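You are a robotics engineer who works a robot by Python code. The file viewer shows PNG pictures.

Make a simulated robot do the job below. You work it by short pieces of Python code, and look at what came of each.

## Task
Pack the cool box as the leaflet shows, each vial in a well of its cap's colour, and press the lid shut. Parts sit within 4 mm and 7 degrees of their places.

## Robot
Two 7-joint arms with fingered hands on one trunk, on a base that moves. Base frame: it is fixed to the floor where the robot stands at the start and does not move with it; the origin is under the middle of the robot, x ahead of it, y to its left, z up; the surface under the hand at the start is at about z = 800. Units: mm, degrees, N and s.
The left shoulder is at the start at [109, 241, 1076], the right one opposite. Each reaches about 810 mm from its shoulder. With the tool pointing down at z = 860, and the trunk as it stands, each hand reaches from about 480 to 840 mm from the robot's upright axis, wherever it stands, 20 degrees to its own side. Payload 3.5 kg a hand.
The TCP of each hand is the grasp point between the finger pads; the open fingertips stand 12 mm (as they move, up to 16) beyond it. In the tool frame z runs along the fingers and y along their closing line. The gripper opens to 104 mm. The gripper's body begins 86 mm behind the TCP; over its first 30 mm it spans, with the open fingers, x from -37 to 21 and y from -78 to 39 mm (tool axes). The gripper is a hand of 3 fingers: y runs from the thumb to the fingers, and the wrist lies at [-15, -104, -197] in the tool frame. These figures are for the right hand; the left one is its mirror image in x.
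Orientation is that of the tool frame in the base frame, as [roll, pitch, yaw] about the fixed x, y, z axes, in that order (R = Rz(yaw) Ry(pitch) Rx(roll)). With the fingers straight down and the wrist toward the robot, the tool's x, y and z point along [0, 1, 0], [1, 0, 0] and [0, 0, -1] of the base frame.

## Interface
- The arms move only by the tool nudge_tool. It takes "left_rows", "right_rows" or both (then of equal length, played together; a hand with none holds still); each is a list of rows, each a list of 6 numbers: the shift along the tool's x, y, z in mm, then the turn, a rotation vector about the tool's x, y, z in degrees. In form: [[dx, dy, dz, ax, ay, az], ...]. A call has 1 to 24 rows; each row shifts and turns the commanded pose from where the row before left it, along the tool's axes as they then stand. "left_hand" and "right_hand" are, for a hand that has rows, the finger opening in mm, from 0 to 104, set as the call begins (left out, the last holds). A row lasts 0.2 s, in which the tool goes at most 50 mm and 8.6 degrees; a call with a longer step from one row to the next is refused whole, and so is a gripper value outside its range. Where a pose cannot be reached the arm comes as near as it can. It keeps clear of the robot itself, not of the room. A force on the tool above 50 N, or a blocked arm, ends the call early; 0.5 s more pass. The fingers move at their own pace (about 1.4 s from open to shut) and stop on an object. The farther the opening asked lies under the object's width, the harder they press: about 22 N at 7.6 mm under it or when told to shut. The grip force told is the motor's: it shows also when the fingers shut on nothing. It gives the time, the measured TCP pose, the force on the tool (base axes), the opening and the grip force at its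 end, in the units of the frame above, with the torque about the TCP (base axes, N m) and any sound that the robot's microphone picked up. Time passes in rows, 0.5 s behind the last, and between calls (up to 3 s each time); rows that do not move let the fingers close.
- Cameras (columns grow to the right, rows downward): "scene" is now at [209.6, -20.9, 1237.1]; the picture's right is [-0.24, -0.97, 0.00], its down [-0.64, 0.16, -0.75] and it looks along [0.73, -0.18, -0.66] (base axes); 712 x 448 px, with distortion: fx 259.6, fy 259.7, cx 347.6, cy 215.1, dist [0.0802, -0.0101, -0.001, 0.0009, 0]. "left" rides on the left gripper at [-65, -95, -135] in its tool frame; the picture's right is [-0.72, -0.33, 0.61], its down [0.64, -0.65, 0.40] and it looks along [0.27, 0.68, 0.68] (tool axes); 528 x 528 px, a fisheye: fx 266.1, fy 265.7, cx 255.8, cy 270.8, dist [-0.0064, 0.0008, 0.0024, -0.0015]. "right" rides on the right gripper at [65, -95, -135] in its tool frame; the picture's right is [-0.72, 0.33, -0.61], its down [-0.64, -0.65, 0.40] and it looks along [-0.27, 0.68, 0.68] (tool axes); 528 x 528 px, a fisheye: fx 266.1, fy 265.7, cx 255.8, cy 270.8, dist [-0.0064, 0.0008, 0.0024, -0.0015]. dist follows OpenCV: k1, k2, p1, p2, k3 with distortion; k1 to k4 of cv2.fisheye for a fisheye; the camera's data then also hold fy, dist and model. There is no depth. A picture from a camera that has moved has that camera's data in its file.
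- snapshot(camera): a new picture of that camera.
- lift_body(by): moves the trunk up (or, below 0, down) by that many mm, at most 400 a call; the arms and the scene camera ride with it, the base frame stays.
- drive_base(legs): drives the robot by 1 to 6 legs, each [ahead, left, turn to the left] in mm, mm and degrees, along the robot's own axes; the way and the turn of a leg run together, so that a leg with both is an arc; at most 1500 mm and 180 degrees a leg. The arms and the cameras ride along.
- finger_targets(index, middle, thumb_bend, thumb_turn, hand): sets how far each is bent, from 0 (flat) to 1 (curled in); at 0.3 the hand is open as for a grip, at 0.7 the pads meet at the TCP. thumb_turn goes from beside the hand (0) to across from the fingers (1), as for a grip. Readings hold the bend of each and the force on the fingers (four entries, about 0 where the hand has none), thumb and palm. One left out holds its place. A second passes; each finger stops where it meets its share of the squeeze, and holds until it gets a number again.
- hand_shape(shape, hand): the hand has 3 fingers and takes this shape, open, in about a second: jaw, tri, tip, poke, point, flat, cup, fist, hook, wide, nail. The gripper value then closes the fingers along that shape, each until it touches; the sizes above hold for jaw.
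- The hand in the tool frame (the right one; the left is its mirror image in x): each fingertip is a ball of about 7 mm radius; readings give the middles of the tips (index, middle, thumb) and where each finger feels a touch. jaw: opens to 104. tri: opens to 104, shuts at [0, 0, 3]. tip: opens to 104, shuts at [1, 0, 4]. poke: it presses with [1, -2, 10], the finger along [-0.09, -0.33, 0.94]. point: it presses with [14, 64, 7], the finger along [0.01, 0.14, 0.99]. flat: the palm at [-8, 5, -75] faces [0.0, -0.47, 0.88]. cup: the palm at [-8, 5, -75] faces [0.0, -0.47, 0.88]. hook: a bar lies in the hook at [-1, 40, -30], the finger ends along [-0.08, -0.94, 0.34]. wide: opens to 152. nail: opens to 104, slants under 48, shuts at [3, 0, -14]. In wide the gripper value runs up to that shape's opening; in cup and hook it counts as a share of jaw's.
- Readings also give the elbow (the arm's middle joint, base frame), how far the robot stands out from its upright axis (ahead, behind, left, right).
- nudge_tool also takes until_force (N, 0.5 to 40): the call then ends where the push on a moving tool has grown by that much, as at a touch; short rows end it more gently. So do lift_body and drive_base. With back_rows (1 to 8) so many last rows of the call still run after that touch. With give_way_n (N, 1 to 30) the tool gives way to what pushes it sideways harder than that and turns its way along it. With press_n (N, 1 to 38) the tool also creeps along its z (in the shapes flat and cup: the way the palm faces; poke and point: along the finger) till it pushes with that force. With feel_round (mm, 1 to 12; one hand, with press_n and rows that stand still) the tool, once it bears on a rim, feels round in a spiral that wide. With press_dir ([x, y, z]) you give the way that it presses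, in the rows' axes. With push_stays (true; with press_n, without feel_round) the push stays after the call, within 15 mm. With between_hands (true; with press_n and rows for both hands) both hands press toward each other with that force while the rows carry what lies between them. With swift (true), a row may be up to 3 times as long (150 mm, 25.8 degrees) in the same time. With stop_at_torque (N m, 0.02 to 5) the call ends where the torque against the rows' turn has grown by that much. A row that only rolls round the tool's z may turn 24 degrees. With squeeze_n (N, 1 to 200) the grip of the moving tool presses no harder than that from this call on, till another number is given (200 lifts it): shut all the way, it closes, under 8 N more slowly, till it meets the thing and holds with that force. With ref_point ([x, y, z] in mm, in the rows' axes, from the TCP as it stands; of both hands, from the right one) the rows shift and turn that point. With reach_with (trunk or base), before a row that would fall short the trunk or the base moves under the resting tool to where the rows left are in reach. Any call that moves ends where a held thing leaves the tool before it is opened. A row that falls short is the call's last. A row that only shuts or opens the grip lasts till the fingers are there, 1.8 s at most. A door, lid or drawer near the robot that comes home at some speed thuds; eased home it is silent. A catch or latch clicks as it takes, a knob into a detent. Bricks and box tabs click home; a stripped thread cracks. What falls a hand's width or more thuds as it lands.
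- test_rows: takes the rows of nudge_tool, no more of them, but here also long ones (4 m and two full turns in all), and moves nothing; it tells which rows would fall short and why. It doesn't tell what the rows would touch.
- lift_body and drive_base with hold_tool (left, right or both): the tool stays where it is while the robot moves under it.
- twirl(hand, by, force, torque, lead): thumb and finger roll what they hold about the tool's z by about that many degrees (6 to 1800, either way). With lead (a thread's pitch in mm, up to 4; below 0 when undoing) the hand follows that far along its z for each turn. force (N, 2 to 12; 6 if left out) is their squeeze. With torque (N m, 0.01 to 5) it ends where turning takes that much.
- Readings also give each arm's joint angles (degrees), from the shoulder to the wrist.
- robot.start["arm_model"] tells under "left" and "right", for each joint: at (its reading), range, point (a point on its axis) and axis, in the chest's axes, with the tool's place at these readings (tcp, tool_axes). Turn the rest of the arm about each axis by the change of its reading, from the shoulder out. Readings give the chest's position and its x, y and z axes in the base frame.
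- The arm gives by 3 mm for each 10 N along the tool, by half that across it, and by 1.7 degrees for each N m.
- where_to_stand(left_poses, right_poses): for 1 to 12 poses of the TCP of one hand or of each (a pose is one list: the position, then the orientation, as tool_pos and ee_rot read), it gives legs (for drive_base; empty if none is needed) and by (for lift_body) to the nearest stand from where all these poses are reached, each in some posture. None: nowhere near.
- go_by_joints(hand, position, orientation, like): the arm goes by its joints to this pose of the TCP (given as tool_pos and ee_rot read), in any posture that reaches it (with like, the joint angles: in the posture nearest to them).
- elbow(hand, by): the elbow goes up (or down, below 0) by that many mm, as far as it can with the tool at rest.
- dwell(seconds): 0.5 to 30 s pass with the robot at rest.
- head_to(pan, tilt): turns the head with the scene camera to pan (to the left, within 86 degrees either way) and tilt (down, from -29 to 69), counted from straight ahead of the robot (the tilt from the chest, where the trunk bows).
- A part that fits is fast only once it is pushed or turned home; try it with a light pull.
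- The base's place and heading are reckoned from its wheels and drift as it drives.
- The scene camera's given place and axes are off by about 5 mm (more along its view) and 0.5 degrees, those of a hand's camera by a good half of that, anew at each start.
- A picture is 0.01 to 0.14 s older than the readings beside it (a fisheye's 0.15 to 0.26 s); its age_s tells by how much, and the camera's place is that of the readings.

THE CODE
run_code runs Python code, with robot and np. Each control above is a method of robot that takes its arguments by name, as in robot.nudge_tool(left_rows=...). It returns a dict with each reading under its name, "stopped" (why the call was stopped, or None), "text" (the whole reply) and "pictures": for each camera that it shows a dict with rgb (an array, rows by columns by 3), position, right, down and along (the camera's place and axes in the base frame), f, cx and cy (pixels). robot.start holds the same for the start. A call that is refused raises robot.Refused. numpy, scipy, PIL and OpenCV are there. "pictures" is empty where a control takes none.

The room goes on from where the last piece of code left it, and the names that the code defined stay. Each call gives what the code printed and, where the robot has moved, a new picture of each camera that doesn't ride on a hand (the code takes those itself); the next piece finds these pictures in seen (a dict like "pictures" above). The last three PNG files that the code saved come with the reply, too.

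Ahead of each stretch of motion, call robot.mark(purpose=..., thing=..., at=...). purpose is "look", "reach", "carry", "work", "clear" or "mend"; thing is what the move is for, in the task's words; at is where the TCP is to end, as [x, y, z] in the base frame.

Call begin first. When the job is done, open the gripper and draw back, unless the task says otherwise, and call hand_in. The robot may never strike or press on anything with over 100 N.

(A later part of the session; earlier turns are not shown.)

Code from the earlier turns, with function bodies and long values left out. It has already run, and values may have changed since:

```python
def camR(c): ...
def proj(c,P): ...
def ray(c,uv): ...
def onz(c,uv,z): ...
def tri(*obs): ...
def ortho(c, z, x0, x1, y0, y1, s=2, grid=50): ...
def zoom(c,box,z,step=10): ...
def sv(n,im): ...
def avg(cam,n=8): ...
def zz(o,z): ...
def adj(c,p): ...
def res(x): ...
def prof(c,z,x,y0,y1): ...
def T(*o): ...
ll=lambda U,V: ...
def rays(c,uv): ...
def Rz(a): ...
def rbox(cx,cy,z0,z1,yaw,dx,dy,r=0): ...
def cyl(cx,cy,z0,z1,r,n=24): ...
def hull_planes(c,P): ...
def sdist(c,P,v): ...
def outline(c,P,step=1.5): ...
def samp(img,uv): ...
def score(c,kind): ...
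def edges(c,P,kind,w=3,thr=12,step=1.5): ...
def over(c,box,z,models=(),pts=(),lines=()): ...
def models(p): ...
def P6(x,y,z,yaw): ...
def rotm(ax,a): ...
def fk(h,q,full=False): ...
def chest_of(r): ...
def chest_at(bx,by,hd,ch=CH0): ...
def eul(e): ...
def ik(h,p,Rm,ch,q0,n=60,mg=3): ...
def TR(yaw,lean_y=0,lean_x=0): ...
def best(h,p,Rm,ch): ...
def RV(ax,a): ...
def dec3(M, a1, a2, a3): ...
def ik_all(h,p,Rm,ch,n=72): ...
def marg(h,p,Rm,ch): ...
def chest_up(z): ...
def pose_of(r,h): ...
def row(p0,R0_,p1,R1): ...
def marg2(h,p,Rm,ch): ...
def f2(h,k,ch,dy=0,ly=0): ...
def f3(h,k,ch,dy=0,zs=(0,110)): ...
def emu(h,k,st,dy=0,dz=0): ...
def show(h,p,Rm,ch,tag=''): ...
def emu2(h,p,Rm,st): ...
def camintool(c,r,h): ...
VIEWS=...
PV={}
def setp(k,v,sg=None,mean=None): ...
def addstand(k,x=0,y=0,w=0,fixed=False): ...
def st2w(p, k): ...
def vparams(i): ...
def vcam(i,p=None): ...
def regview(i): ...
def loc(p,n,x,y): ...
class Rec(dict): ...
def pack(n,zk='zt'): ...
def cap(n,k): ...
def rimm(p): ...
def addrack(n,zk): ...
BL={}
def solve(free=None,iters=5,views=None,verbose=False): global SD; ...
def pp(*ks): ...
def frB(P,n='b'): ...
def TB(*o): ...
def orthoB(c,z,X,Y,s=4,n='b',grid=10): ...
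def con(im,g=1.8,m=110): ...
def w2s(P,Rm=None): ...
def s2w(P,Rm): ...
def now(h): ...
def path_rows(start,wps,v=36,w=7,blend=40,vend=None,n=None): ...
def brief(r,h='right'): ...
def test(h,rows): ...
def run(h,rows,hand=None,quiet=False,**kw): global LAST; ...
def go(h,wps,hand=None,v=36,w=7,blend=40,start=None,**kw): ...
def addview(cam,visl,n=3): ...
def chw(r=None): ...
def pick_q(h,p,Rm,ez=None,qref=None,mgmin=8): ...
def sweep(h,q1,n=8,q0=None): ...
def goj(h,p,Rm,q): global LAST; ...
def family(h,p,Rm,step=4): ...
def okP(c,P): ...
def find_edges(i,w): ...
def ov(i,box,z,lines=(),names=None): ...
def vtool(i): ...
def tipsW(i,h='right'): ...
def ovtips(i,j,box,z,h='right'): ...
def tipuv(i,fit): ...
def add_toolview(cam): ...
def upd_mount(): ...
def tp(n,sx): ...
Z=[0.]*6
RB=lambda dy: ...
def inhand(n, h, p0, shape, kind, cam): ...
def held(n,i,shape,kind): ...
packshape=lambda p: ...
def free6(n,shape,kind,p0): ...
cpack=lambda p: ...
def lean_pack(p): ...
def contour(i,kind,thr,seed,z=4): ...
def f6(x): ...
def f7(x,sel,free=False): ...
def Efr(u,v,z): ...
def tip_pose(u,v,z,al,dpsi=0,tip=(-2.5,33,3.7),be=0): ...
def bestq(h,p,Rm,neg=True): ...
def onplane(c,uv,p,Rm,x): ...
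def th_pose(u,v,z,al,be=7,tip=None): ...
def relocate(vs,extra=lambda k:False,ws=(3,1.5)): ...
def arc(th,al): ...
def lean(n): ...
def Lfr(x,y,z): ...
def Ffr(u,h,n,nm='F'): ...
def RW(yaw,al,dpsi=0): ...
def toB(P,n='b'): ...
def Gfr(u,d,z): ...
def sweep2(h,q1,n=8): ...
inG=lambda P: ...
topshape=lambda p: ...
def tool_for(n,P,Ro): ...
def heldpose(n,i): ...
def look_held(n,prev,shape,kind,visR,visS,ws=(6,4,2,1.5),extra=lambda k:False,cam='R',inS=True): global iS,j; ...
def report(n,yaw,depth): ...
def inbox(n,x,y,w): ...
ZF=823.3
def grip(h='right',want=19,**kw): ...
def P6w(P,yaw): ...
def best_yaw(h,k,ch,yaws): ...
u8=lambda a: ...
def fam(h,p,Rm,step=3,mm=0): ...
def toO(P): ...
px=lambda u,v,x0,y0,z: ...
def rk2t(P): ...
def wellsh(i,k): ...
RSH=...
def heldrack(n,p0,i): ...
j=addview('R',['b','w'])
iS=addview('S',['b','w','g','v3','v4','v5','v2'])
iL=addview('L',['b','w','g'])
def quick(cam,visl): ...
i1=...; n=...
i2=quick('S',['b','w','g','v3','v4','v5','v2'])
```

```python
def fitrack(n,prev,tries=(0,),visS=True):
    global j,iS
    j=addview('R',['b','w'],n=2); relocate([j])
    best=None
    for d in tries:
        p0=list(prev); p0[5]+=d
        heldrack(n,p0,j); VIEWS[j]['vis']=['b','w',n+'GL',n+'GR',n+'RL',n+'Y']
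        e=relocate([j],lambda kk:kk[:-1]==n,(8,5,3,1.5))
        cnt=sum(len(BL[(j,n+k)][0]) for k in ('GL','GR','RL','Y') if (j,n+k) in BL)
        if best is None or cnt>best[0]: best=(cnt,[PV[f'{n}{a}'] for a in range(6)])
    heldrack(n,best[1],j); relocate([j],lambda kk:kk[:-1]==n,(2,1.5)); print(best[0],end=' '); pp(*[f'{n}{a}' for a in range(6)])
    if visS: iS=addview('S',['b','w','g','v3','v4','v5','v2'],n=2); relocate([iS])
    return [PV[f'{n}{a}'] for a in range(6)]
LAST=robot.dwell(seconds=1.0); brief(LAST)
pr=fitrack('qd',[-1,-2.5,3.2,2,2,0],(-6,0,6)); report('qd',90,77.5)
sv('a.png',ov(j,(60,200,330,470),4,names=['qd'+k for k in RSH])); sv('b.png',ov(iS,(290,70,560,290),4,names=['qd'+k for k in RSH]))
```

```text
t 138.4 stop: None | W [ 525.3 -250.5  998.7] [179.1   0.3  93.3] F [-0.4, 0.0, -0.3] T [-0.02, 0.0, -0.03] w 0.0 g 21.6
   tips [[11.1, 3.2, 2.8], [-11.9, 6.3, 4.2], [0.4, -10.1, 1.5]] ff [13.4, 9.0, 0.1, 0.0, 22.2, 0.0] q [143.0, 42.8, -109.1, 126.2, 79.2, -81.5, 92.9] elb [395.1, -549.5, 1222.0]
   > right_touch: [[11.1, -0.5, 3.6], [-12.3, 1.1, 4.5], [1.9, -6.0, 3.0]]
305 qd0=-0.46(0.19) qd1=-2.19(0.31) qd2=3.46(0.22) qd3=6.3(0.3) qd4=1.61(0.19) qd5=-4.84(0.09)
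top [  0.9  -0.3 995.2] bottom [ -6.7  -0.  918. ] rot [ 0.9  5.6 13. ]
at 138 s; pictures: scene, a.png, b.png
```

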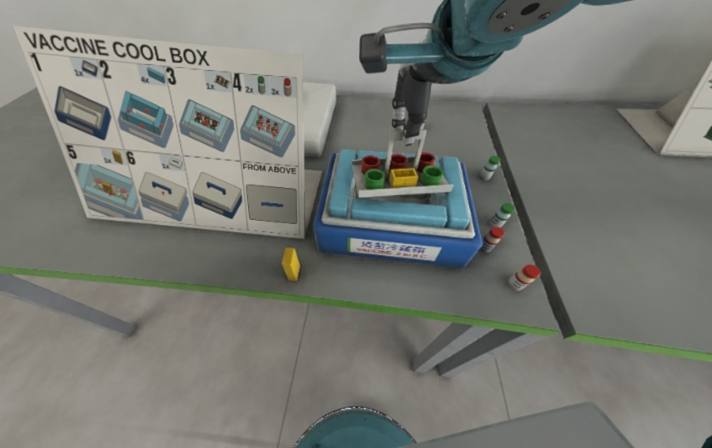

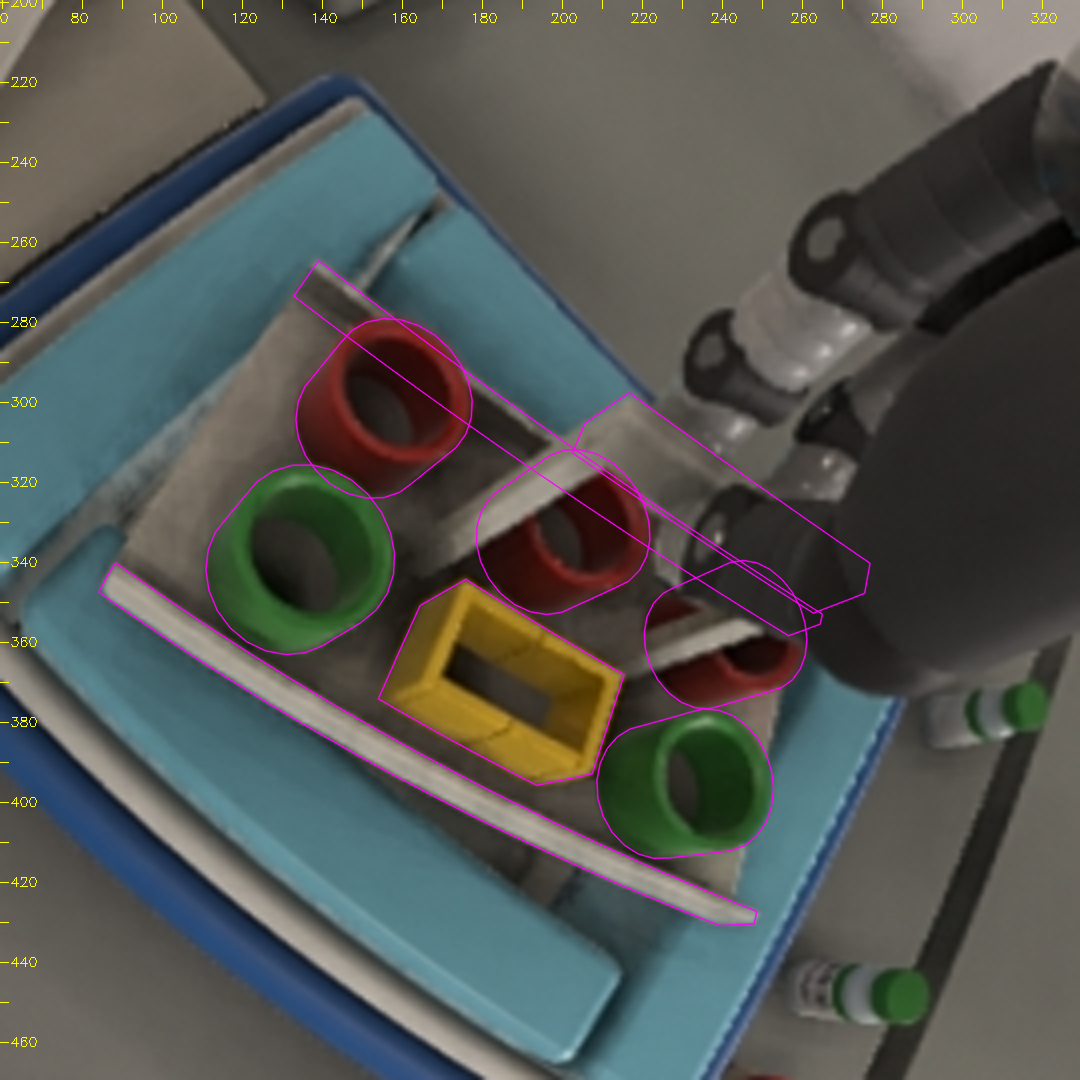

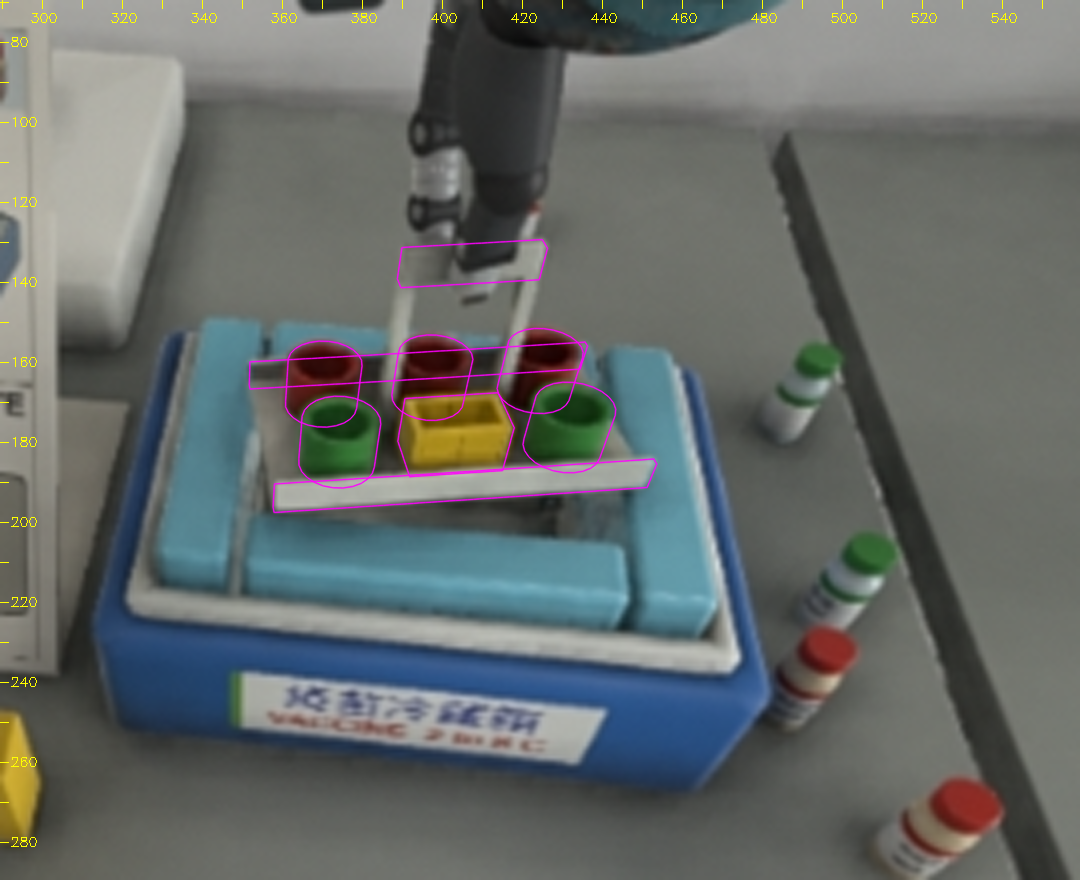

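```python
for a,v in enumerate([-0.7,-2.2,3.4,5.5,1.5,-3.5]): PV[f'qe{a}']=v
p,Rm=tool_for('qe',frB([0,0,915+77.5]),RB(90))
rows=path_rows(vtool(j),[(p,Rm)],v=10,w=3.5)+[Z,Z]
run('right',rows,squeeze_n=9)
pr=fitrack('qf',[-0.7,-2.2,3.4,5.5,1.5,-3.5],(-4,4)); report('qf',90,77.5)
sv('a.png',ov(j,(60,200,330,470),4,names=['qf'+k for k in RSH])); sv('b.png',ov(iS,(290,70,560,290),4,names=['qf'+k for k in RSH]))
```

```text
t 140.1 stop: None | W [ 522.5 -250.   995.5] [174.4   1.5  81.4] F [-0.8, -1.0, -0.1] T [0.04, 0.01, 0.03] w 1.6 g 8.8
   tips [[5.7, 6.2, 3.0], [-11.4, 4.7, 3.5], [1.0, -11.4, 3.5]] ff [6.1, 2.6, 0.1, 0.0, 8.7, 0.0] q [145.1, 35.5, -111.5, 127.2, 78.2, -89.0, 109.3] elb [399.1, -512.3, 1240.0]
   > right_touch: [[6.9, 0.3, 4.6], [-10.1, -1.2, 3.4], [1.1, -4.7, 3.0]]
   > right joints allow a turn about the tool's z of: [100.0, -250.0]
281 qf0=-0.65(0.24) qf1=-1.94(0.30) qf2=3.49(0.19) qf3=4.43(0.29) qf4=-0.80(0.22) qf5=7.8(0.1)
top [ -1.8   1.  993.4] bottom [ -0.5  -1.8 915.9] rot [ -1.9  -1.2 -11.5]
at 140 s; pictures: scene, a.png, b.png
```

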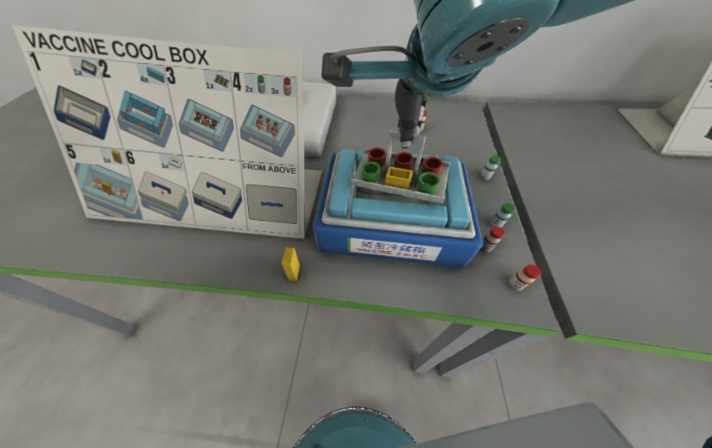

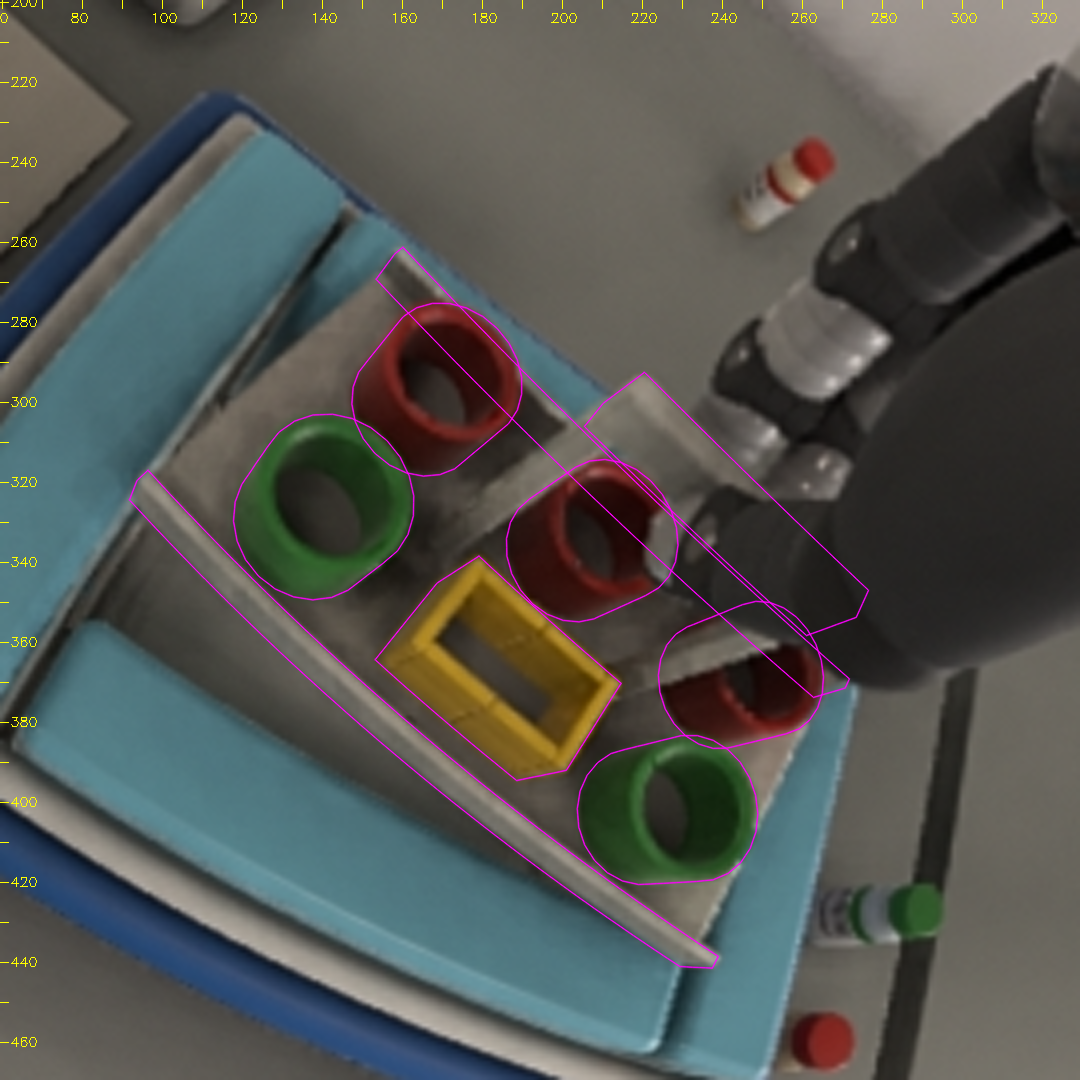

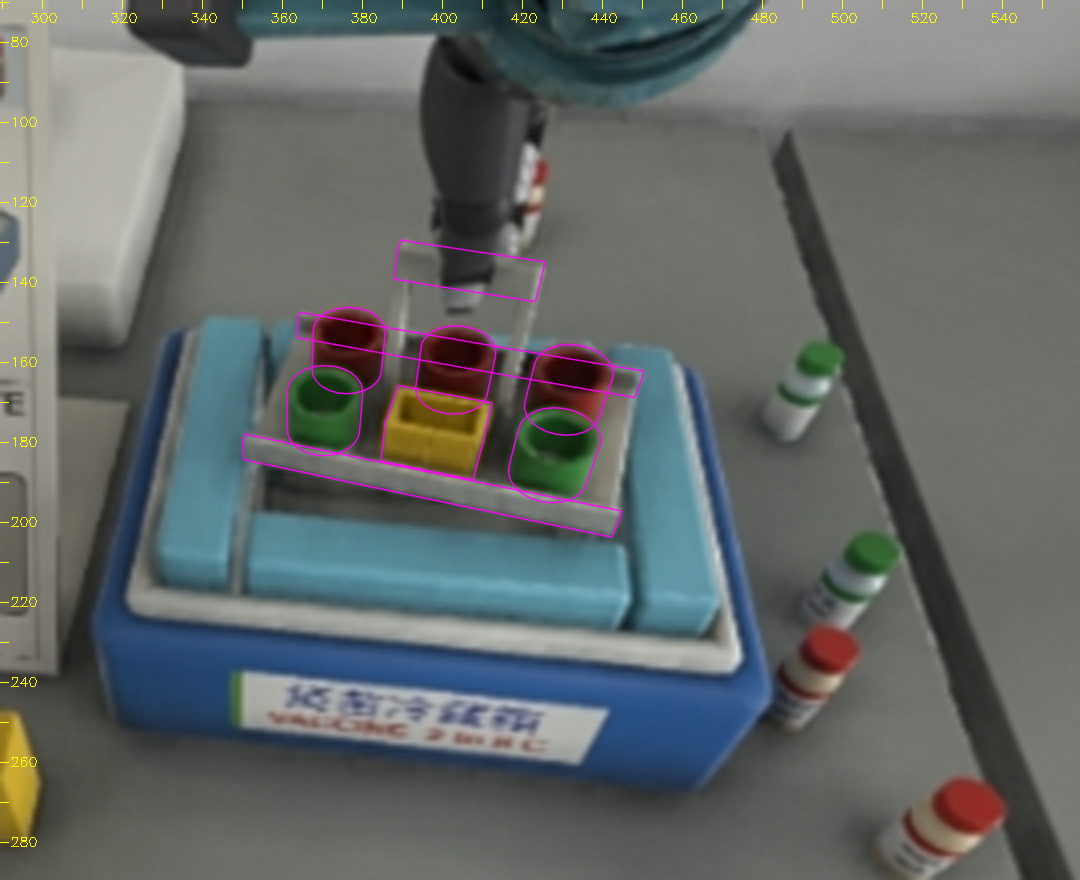

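```python
p,Rm=tool_for('qf',frB([0,0,912+77.5]),RB(90))
run('right',path_rows(vtool(j),[(p,Rm)],v=10,w=4))
pr=fitrack('qg',pr,(0,)); report('qg',90,77.5)
sv('a.png',ov(j,(40,200,330,490),3.6,names=['qg'+k for k in RSH])); sv('b.png',ov(iS,(290,70,560,290),4,names=['qg'+k for k in RSH]))
```

```text
t 141.6 stop: None | W [ 523.5 -250.9  991. ] [175.5  -0.7  93.4] F [-0.7, -0.6, -1.0] T [0.02, 0.03, 0.01] w 1.6 g 8.8
   tips [[5.7, 6.2, 3.0], [-11.4, 4.7, 3.5], [1.0, -11.4, 3.5]] ff [6.2, 2.6, 0.0, 0.0, 8.8, 0.1] q [143.6, 43.2, -110.6, 130.0, 74.5, -81.0, 97.6] elb [393.2, -547.7, 1220.8]
   > right_touch: [[7.3, 1.2, 3.4], [-10.2, -1.3, 2.2], [0.9, -5.0, 3.2]]
   > right joints allow a turn about the tool's z of: [120.0, -240.0]
309 qg0=-0.59(0.25) qg1=-2.07(0.31) qg2=3.27(0.20) qg3=4.17(0.30) qg4=-0.90(0.22) qg5=7.6(0.1)
top [ -0.1  -0.3 988.8] bottom [  0.1  -0.1 911.3] rot [ 0.1 -0.1  0.4]
at 142 s; pictures: scene, a.png, b.png
```

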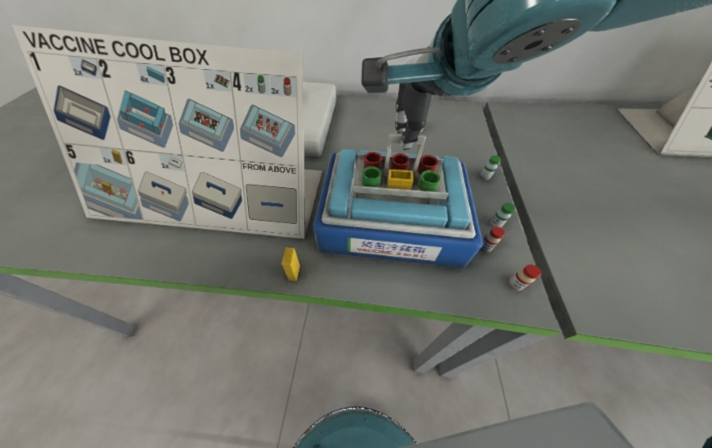

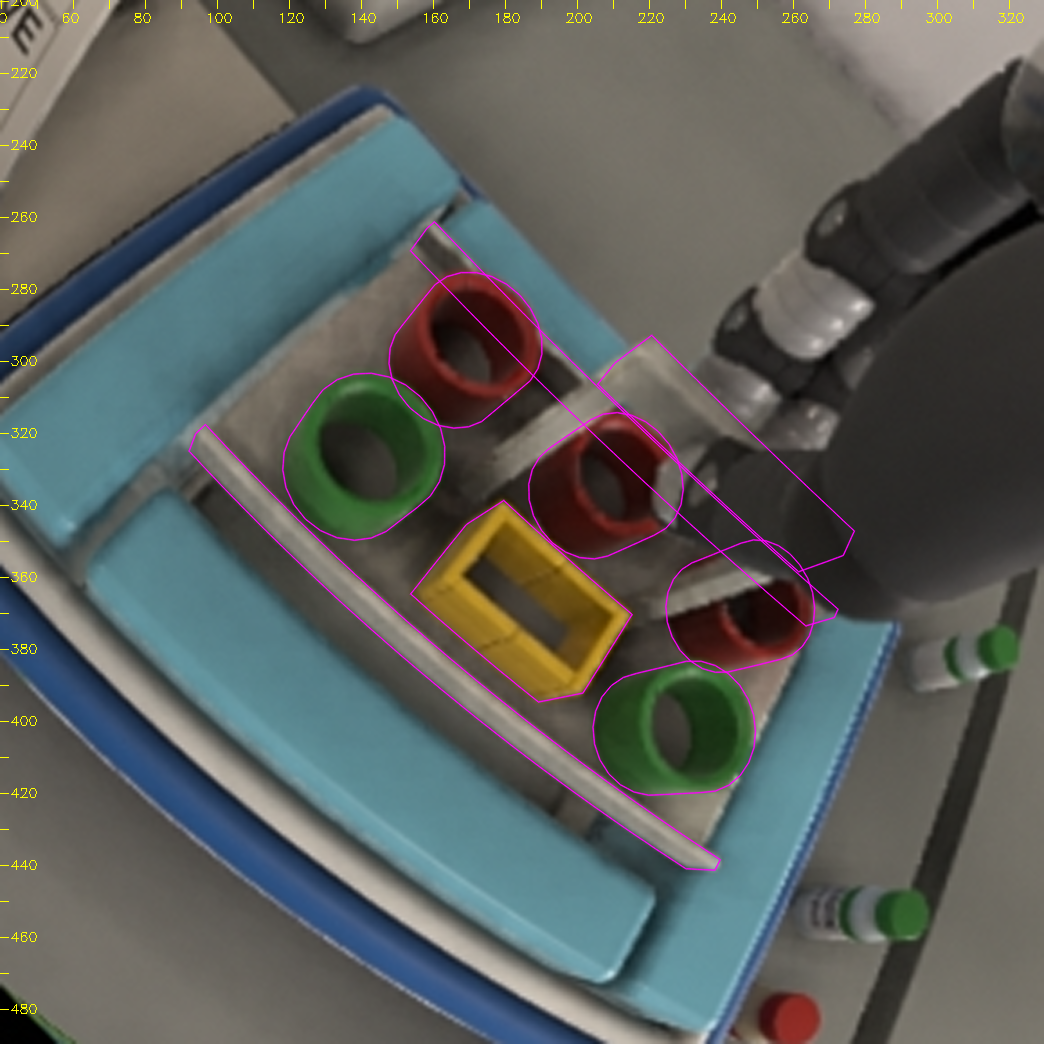

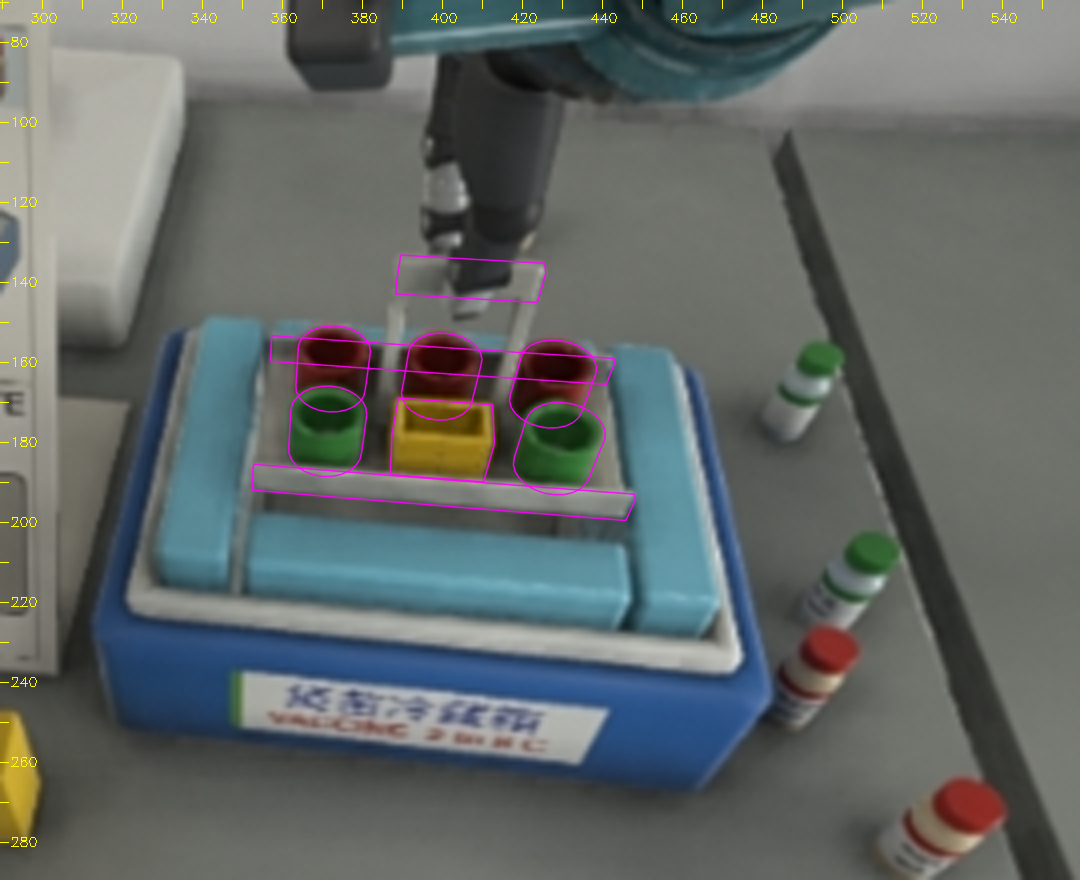

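```python
go('right',[tool_for('qg',frB([0,0,ZF-1.5+77.5]),RB(90))],v=6,w=2,start=vtool(j),until_force=3)
pr=fitrack('qh',pr,(0,)); report('qh',90,77.5)
sv('a.png',ov(j,(0,150,400,528),2.6,names=['b','w']+['qh'+k for k in RSH])); sv('b.png',ov(iS,(290,70,560,290),4,names=['qh'+k for k in RSH]))
```

```text
17 rows: every row is in reach
t 145.8 stop: None | W [ 525.3 -250.8  902.6] [175.6  -0.4  92.7] F [0.7, 0.2, -0.5] T [-0.01, 0.01, -0.01] w 1.6 g 9.1
   tips [[5.7, 6.2, 3.0], [-11.4, 4.7, 3.5], [1.0, -11.4, 3.5]] ff [6.5, 2.3, 0.1, 0.1, 9.1, 0.0] q [131.6, 41.6, -117.6, 133.5, 57.3, -79.1, 108.5] elb [418.9, -538.1, 1179.4]
   > right_touch: [[7.7, 0.5, 3.4], [-9.7, -1.2, 4.3], [0.0, -5.0, 3.0]]
   > right joints allow a turn about the tool's z of: [80.0, -250.0]
150 qh0=-1.19(0.22) qh1=-0.70(0.26) qh2=3.81(0.25) qh3=6.7(0.3) qh4=0.18(0.24) qh5=6.7(0.1)
top [  2.7   1.8 897.3] bottom [ -0.7   3.  819.9] rot [0.9 2.6 0.9]
at 146 s; pictures: scene, a.png, b.png
```

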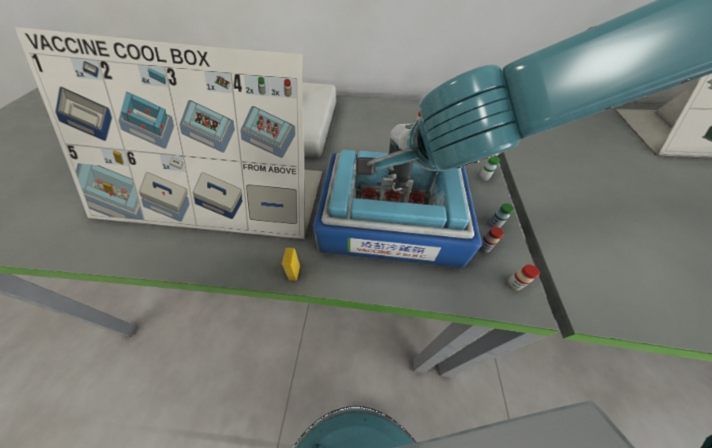

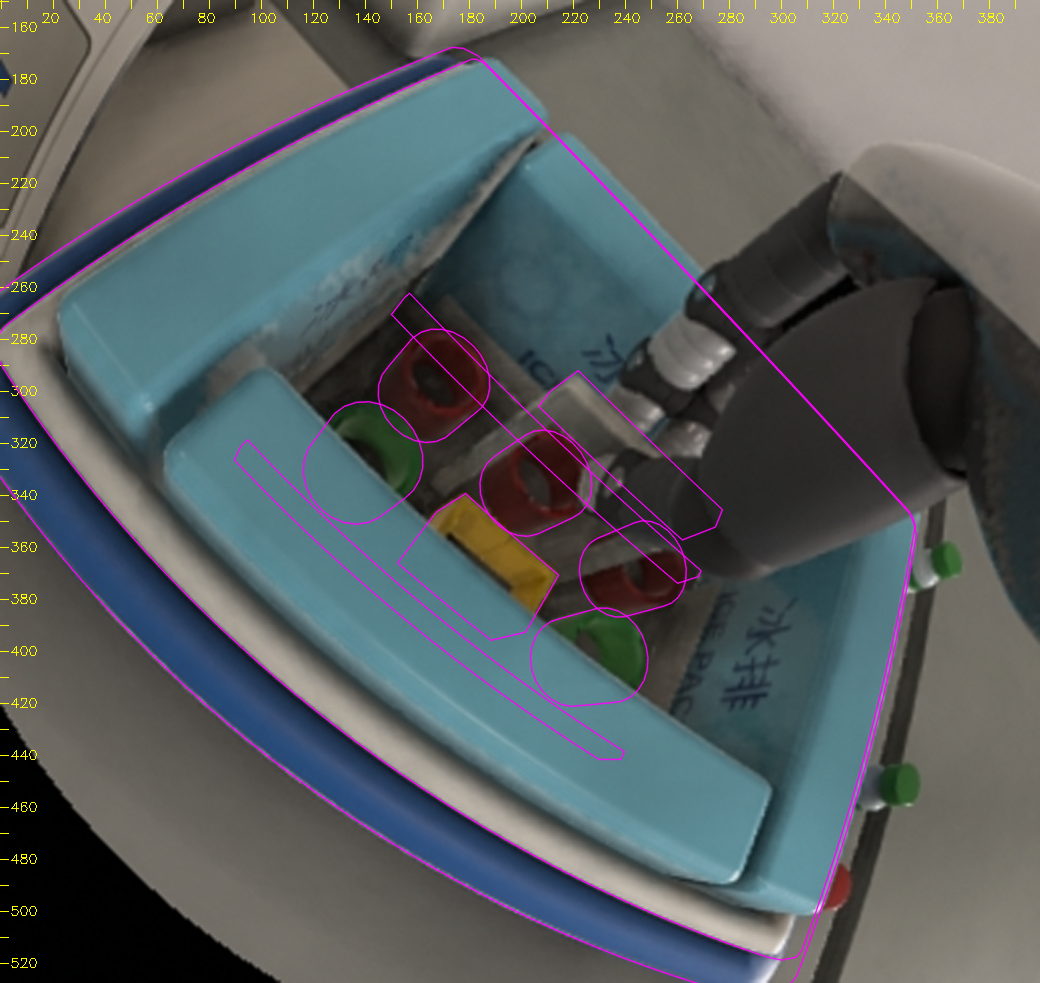

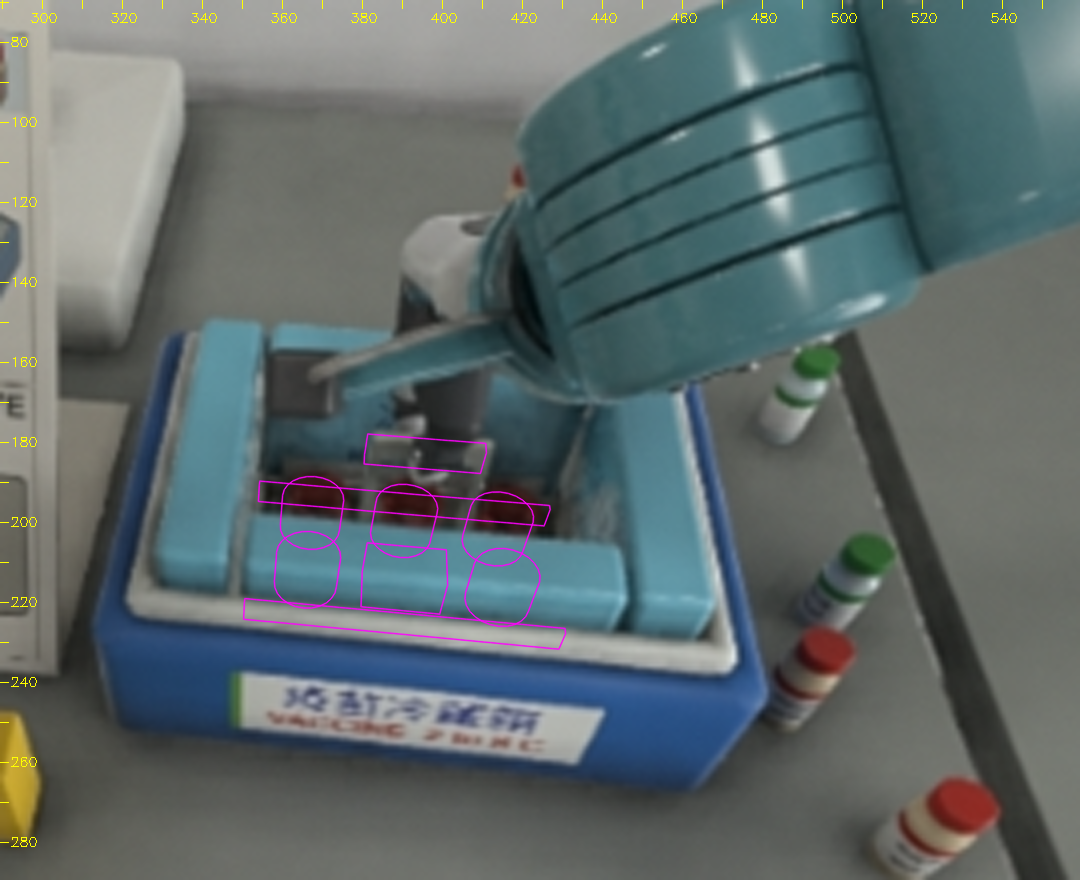

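```python
Rm=now('right')[1]; d=Rm.T@[0,0,-1.5]
run('right',[list(map(float,d))+[0,0,0]]*3,until_force=2)
```

```text
t 146.9 stop: stopped in row 3 (right hand): the force on the tool changed by as much as was asked; the commanded pose now lies on the row's line, as far along as the tool got | W [ 525.7 -250.5  902.3] [175.6  -0.4  92.7] F [-1.1, 0.7, 1.3] T [-0.02, -0.01, -0.01] w 2.2 g 9.3
   tips [[5.7, 6.2, 3.0], [-10.6, 4.1, 3.4], [1.0, -11.4, 3.5]] ff [6.6, 2.3, 0.1, 0.1, 9.7, 0.0] q [131.4, 41.6, -117.5, 133.3, 57.3, -79.1, 108.3] elb [418.9, -538.1, 1179.4]
   > right_touch: [[6.7, 1.0, 2.9], [-9.7, -1.0, 4.6], [0.0, -5.5, 2.7]]
   > right joints allow a turn about the tool's z of: [80.0, -250.0]
   > stopped in row 3 (right hand): the force on the tool changed by as much as was asked; the commanded pose now lies on the row's line, as far along as the tool got
at 147 s; pictures: scene
```

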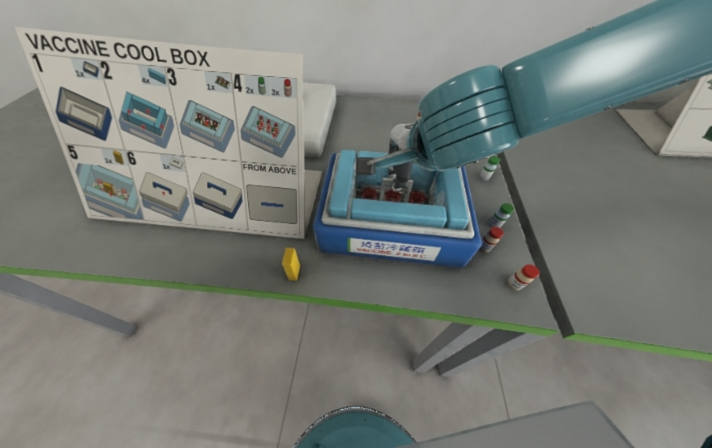

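```python
robot.mark(purpose='clear',thing='rack',at=[525,-251,950])
run('right',[Z,Z],hand=24)
def TL(psi,lean): return TR(psi,lean_y=-lean)   # lean>0: hand body toward +tool x
print(np.round(TL(180,20)@[0,0,-100]))
bw=PV['bw']
for nm,p,Rm in [('v5',[388,-448,853],TL(180,-5)),('mid',frB([19,0,880]),TL(180+bw,-5)),('v4',[457,-420,853],TL(220,22)),('FL',frB([19,46,880]),TL(218+bw,22)),('FLhi',frB([19,46,970]),TL(218+bw,22)),
  ('v1',[821.6,-343.7,853],TL(135,22)),('FR',frB([19,-46,880]),TL(142+bw,22)),('FRhi',frB([19,-46,970]),TL(142+bw,22)),('v2',[644,-470,853],TL(137,-22)),('NL',frB([-19,46,880]),TL(142+bw,-22)),('v3',[511,-454,853],TL(213,-22)),('NR',frB([-19,-46,880]),TL(218+bw,-22)),
  ('log',[392.4,-74.8,858],TR(89)),('log2',[392.4,-74.8,858],TR(269)),('slot',frB([-19,0,885]),TR(180+bw))]:
    b=bestq('right',np.array(p,float),Rm); print(nm,None if b is None else (np.round(b[0]),round(b[1]),np.round(b[2]),round(b[3])))
```

```text
t 148.4 stop: None | W [ 524.7 -250.7  902.1] [175.6  -0.4  92.7] F [0.3, 0.0, 0.5] T [-0.03, -0.02, 0.03] w 24.1 g 0.1
   tips [[5.7, 18.8, 3.4], [-11.1, 18.9, 4.4], [0.7, -20.7, 3.1]] ff [0.0, 0.0, 0.0, 0.0, 0.0, 0.0] q [131.4, 41.6, -117.5, 133.3, 57.2, -79.0, 108.3] elb [420.7, -537.4, 1179.8]
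   > right joints allow a turn about the tool's z of: [80.0, -250.0]
[-34.  -0.  94.]
v5 (array([ 21., 120., -35., 131., 149., -40., -84.]), 13, array([ 235., -676., 1218.]), 293)
mid (array([ 93.,  55., -76., 104., 104., -64., -25.]), 40, array([ 409., -591., 1048.]), 404)
v4 (array([   9.,  103.,  -12.,  120.,  139.,  -55., -118.]), 24, array([ 268., -693., 1142.]), 340)
FL (array([ 95.,  51., -80., 105., 107., -58., -68.]), 39, array([ 420., -573., 1051.]), 398)
FLhi (array([113.,  50., -87., 103., 120., -61., -67.]), 41, array([ 421., -571., 1116.]), 405)
v1 (array([ 89.,  33., -64.,  53.,  60., -55., -20.]), 51, array([ 451., -490., 1022.]), 545)
FR (array([-29., 139.,  32., 136.,  45., -48.,  71.]), 8, array([ 383., -554., 1237.]), 270)
FRhi (array([-52., 121.,  82., 134.,  67., -75.,  39.]), 10, array([ 384., -611., 1149.]), 281)
v2 (array([ 82.,  67., -67.,  68., 120., -70., -34.]), 44, array([ 360., -642., 1038.]), 513)
NL (array([ 93.,  57., -81., 119.,  83., -50.,  36.]), 25, array([ 401., -601., 1049.]), 345)
v3 (array([ 119.,   57., -124.,   78.,  139.,  -94.,  -90.]), 21, array([ 398., -604., 1114.]), 487)
NR (array([ 109.,   43., -101.,   83.,  136.,  -88.,  -66.]), 27, array([ 440., -538., 1094.]), 473)
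log (array([ 120.,   -3., -106.,  117.,   70.,  -94.,  136.]), 20, array([ 435., -304., 1157.]), 351)
log2 (array([104.,   5., -95.,  78., 128., -87., -94.]), 28, array([ 456., -338., 1077.]), 487)
slot (array([ 97.,  59., -81., 118.,  97., -58., -16.]), 26, array([ 395., -610., 1063.]), 350)
at 148 s; pictures: scene
```

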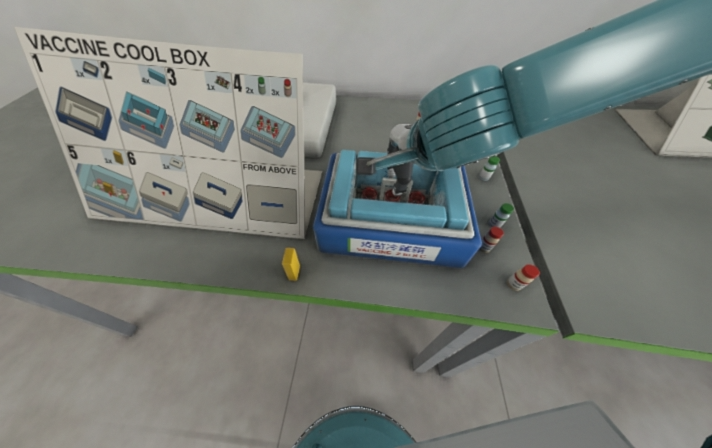

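```python
p0,R0_=now('right')
for psi in (180,195,210,225):
    b=bestq('right',np.array([388,-448,853.]),TL(psi,-5)); print(psi,np.round(b[0]),round(b[1]),np.round(b[2]),round(b[3]))
    rows=path_rows((p0,R0_),[(p0+[0,0,60],R0_),(np.array([410,-420,955.]),TL(psi-15,-5)),(np.array([388,-448,915.]),TL(psi,-5))],v=36,w=8,blend=30)
    print(robot.test_rows(right_rows=rows)['text'][:400] if len(rows)<=24 else len(rows))
fam('right',[388,-448,853.],TL(200,-5),2)
```

```text
180 [ 21. 120. -35. 131. 149. -40. -84.] 13 [ 235. -676. 1218.] 293
every row is in reach
right fingertips at the last pose, as now bent (base frame): [[381.0, -430.0, 912.0], [398.0, -430.0, 911.0], [387.0, -470.0, 913.0]]
195 [ 13. 117. -24. 127. 146. -50. -91.] 17 [ 258. -674. 1206.] 311
every row is in reach
right fingertips at the last pose, as now bent (base frame): [[377.0, -432.0, 912.0], [393.0, -427.0, 910.0], [392.0, -469.0, 912.0]]
210 [  2. 115. -11. 124. 144. -59. -97.] 20 [ 282. -669. 1197.] 325
every row is in reach
right fingertips at the last pose, as now bent (base frame): [[373.0, -435.0, 912.0], [388.0, -427.0, 911.0], [397.0, -467.0, 913.0]]
225 [  -9.  115.    2.  122.  140.  -67. -104.] 22 [ 305. -661. 1188.] 334
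every row is in reach
right fingertips at the last pose, as now bent (base frame): [[370.0, -440.0, 912.0], [382.0, -428.0, 911.0], [402.0, -464.0, 912.0]]
    [ 154.   99. -142.  126.  119.  -81.  -67.] [ 234. -708. 1043.] 4
    [ 87.  95. -81. 126. 124. -73. -72.] [ 238. -709. 1085.] 18
    [ 34. 101. -33. 126. 130. -66. -77.] [ 245. -704. 1127.] 18
    [ 18. 108. -23. 126. 137. -59. -84.] [ 254. -691. 1166.] 18
    [  9. 116. -20. 126. 146. -53. -93.] [ 266. -673. 1203.] 18
    [   4.  124.  -20.  126.  156.  -49. -103.] [ 280. -649. 1235.] 7
    [ 154.   99. -142.  126.  -61.   81.  113.] [ 234. -708. 1043.] 4
    [ 87.  95. -81. 126. -56.  73. 108.] [ 238. -709. 1085.] 18
    [ 34. 101. -33. 126. -50.  66. 103.] [ 245. -704. 1127.] 18
    [ 18. 108. -23. 126. -43.  59.  96.] [ 254. -691. 1166.] 18
    [  9. 116. -20. 126. -34.  53.  87.] [ 266. -673. 1203.] 18
    [  4. 124. -20. 126. -24.  49.  77.] [ 280. -649. 1235.] 18
    [ -1. 132. -21. 126. -12.  46.  65.] [ 295. -620. 1262.] 14
    [ -6. 140. -23. 126.   1.  45.  52.] [ 311. -586. 1283.] 6
    [  11.   53.   20.  126.  106. -111.  -55.] [ 242. -651.  907.] 4
    [   6.   61.   20.  126.  109. -102.  -58.] [ 236. -675.  942.] 12
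    [ -1.  69.  21. 126. 112. -94. -61.] [ 233. -693.  981.] 18
    [-14.  77.  28. 126. 116. -85. -65.] [ 233. -704. 1022.] 18
    [-50.  84.  59. 126. 121. -77. -69.] [ 236. -709. 1064.] 15
    [ 114.  -21.  106.  126. -107. -108.  162.] [ 424. -267. 1124.] 2
    [ 123.  -18.  114.  126. -110.  -99.  165.] [ 423. -282. 1164.] 5
    [ 130.  -14.  122.  126. -114.  -91.  168.] [ 418. -303. 1200.] 4
    [ 138.   -9.  128.  126. -118.  -82.  172.] [ 411. -329. 1233.] 0
    [ 158.   13.  146.  126. -140.  -57. -167.] [ 368. -452. 1301.] 1
    [  9.  57.  20. 126. -73. 107. 124.] [ 239. -664.  924.] 8
    [  3.  65.  20. 126. -70.  98. 121.] [ 234. -685.  961.] 17
    [ -6.  73.  24. 126. -66.  89. 117.] [ 232. -699. 1001.] 18
    [-26.  81.  38. 126. -61.  81. 113.] [ 234. -708. 1043.] 18
    [110. -22. 102. 126.  75. 112. -20.] [ 424. -262. 1103.] 1
    [118. -19. 110. 126.  72. 103. -17.] [ 424. -274. 1144.] 3
    [127. -16. 118. 126.  68.  95. -14.] [ 421. -292. 1182.] 7
    [134. -11. 125. 126.  64.  86. -10.] [ 415. -315. 1217.] 11
    [141.  -6. 131. 126.  60.  78.  -6.] [ 406. -344. 1247.] 15
    [147.  -0. 137. 126.  54.  71.  -1.] [ 396. -377. 1272.] 10
    [153.   6. 141. 126.  48.  63.   6.] [ 383. -414. 1290.] 5
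    [158.  13. 146. 126.  40.  57.  13.] [ 368. -452. 1301.] 1
at 148 s; pictures: scene
```

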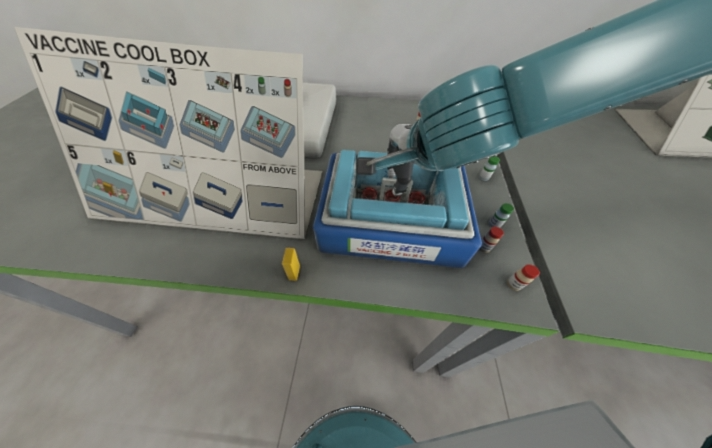

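```python
def longrows(start,wps):
    rows=[];p0,r0=start
    for p,r in wps: rows.append(row(p0,r0,np.array(p,float),r)); p0,r0=np.array(p,float),r
    return rows
psi=195
W=[(p0+[0,0,60],R0_),(np.array([410,-420,955.]),TL(psi-15,-5)),(np.array([388,-448,915.]),TL(psi,-5))]
ok=test('right',longrows((p0,R0_),W+[([388,-448,850.],TL(psi,-5)),([388,-448,975.],TL(psi,-5)),(frB([19,0,975]),TL(180+bw,-5)),(frB([19,0,878]),TL(180+bw,-5))]))
if ok:
    robot.mark(purpose='reach',thing='red vial',at=[388,-448,853])
    go('right',W,v=36,w=8,blend=30)
    LAST=robot.hand_shape(shape='tip',hand='right'); brief(LAST)
```

```text
7 rows: every row is in reach
17 rows: every row is in reach
t 152.2 stop: None | W [ 388.3 -448.3  914.9] [ 179.9   -4.7 -164.8] F [0.1, -1.0, 1.0] T [-0.02, 0.01, -0.03] w 24.1 g 0.1
   tips [[5.7, 18.8, 3.4], [-11.1, 18.9, 4.4], [0.8, -20.1, 2.7]] ff [0.0, 0.1, 0.1, 0.0, 0.1, 0.0] q [137.6, 98.0, -113.7, 126.8, 126.3, -84.9, -58.0] elb [228.3, -710.8, 1060.9]
   > right joints allow a turn about the tool's z of: [50.0, -150.0]
t 153.1 stop: None | W [ 388.6 -448.   914.9] [ 180.    -4.8 -165. ] F [-0.6, 0.5, 0.2] T [0.01, 0.02, -0.01] w 93.0 g 0.2
   tips [[0.2, 57.7, 2.4], [-8.8, -4.0, -44.8], [-0.2, -58.6, 1.7]] ff [0.0, 0.1, 0.2, 0.0, 0.0, 0.0] q [137.6, 97.9, -113.7, 126.8, 126.3, -84.9, -57.8] elb [229.0, -711.8, 1059.1]
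at 154 s; pictures: scene
```

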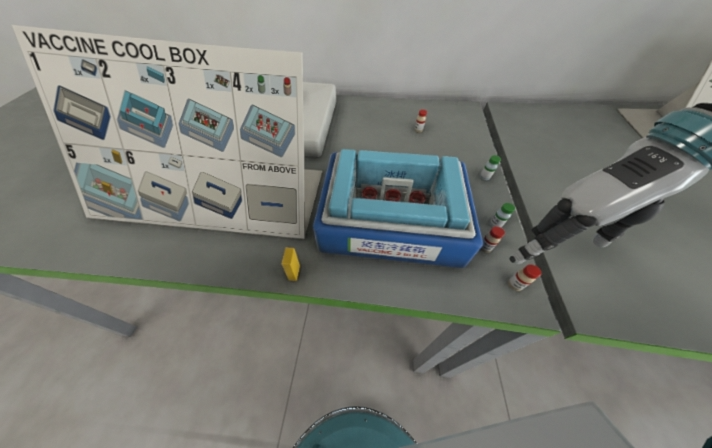

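```python
j=addview('R',['b','v5','v4','v3']); iS=addview('S',['b','w','g','v3','v4','v5','v2','v1']); iL=addview('L',['b','w','g'])
print(relocate([j,iS,iL])); print(vtool(j)[0],now('right')[0]); print([k for k in PV if k[0]=='v'], [PV[k] for k in PV if k[0]=='v'])
sv('a.png',ov(j,(0,0,528,528),2,names=['b','w','v5','v4','v3'])); sv('b.png',ov(iS,(440,90,712,310),4))
```

```text
0.15516446084894
[ 389.5 -447.7  914.8] [ 388.6 -448.   914.9]
['vH', 'v1x', 'v1y', 'v2x', 'v2y', 'v3x', 'v3y', 'v4x', 'v4y', 'v5x', 'v5y'] [np.float64(53.47860059587762), np.float64(821.58980136128), np.float64(-343.700327593817), np.float64(643.7806019843445), np.float64(-469.6705221312372), np.float64(511.299326919701), np.float64(-454.27167118679137), np.float64(457.3143649513547), np.float64(-419.8606453547203), np.float64(387.82919965896184), np.float64(-447.56681978279533)]
at 162 s; pictures: a.png, b.png
```

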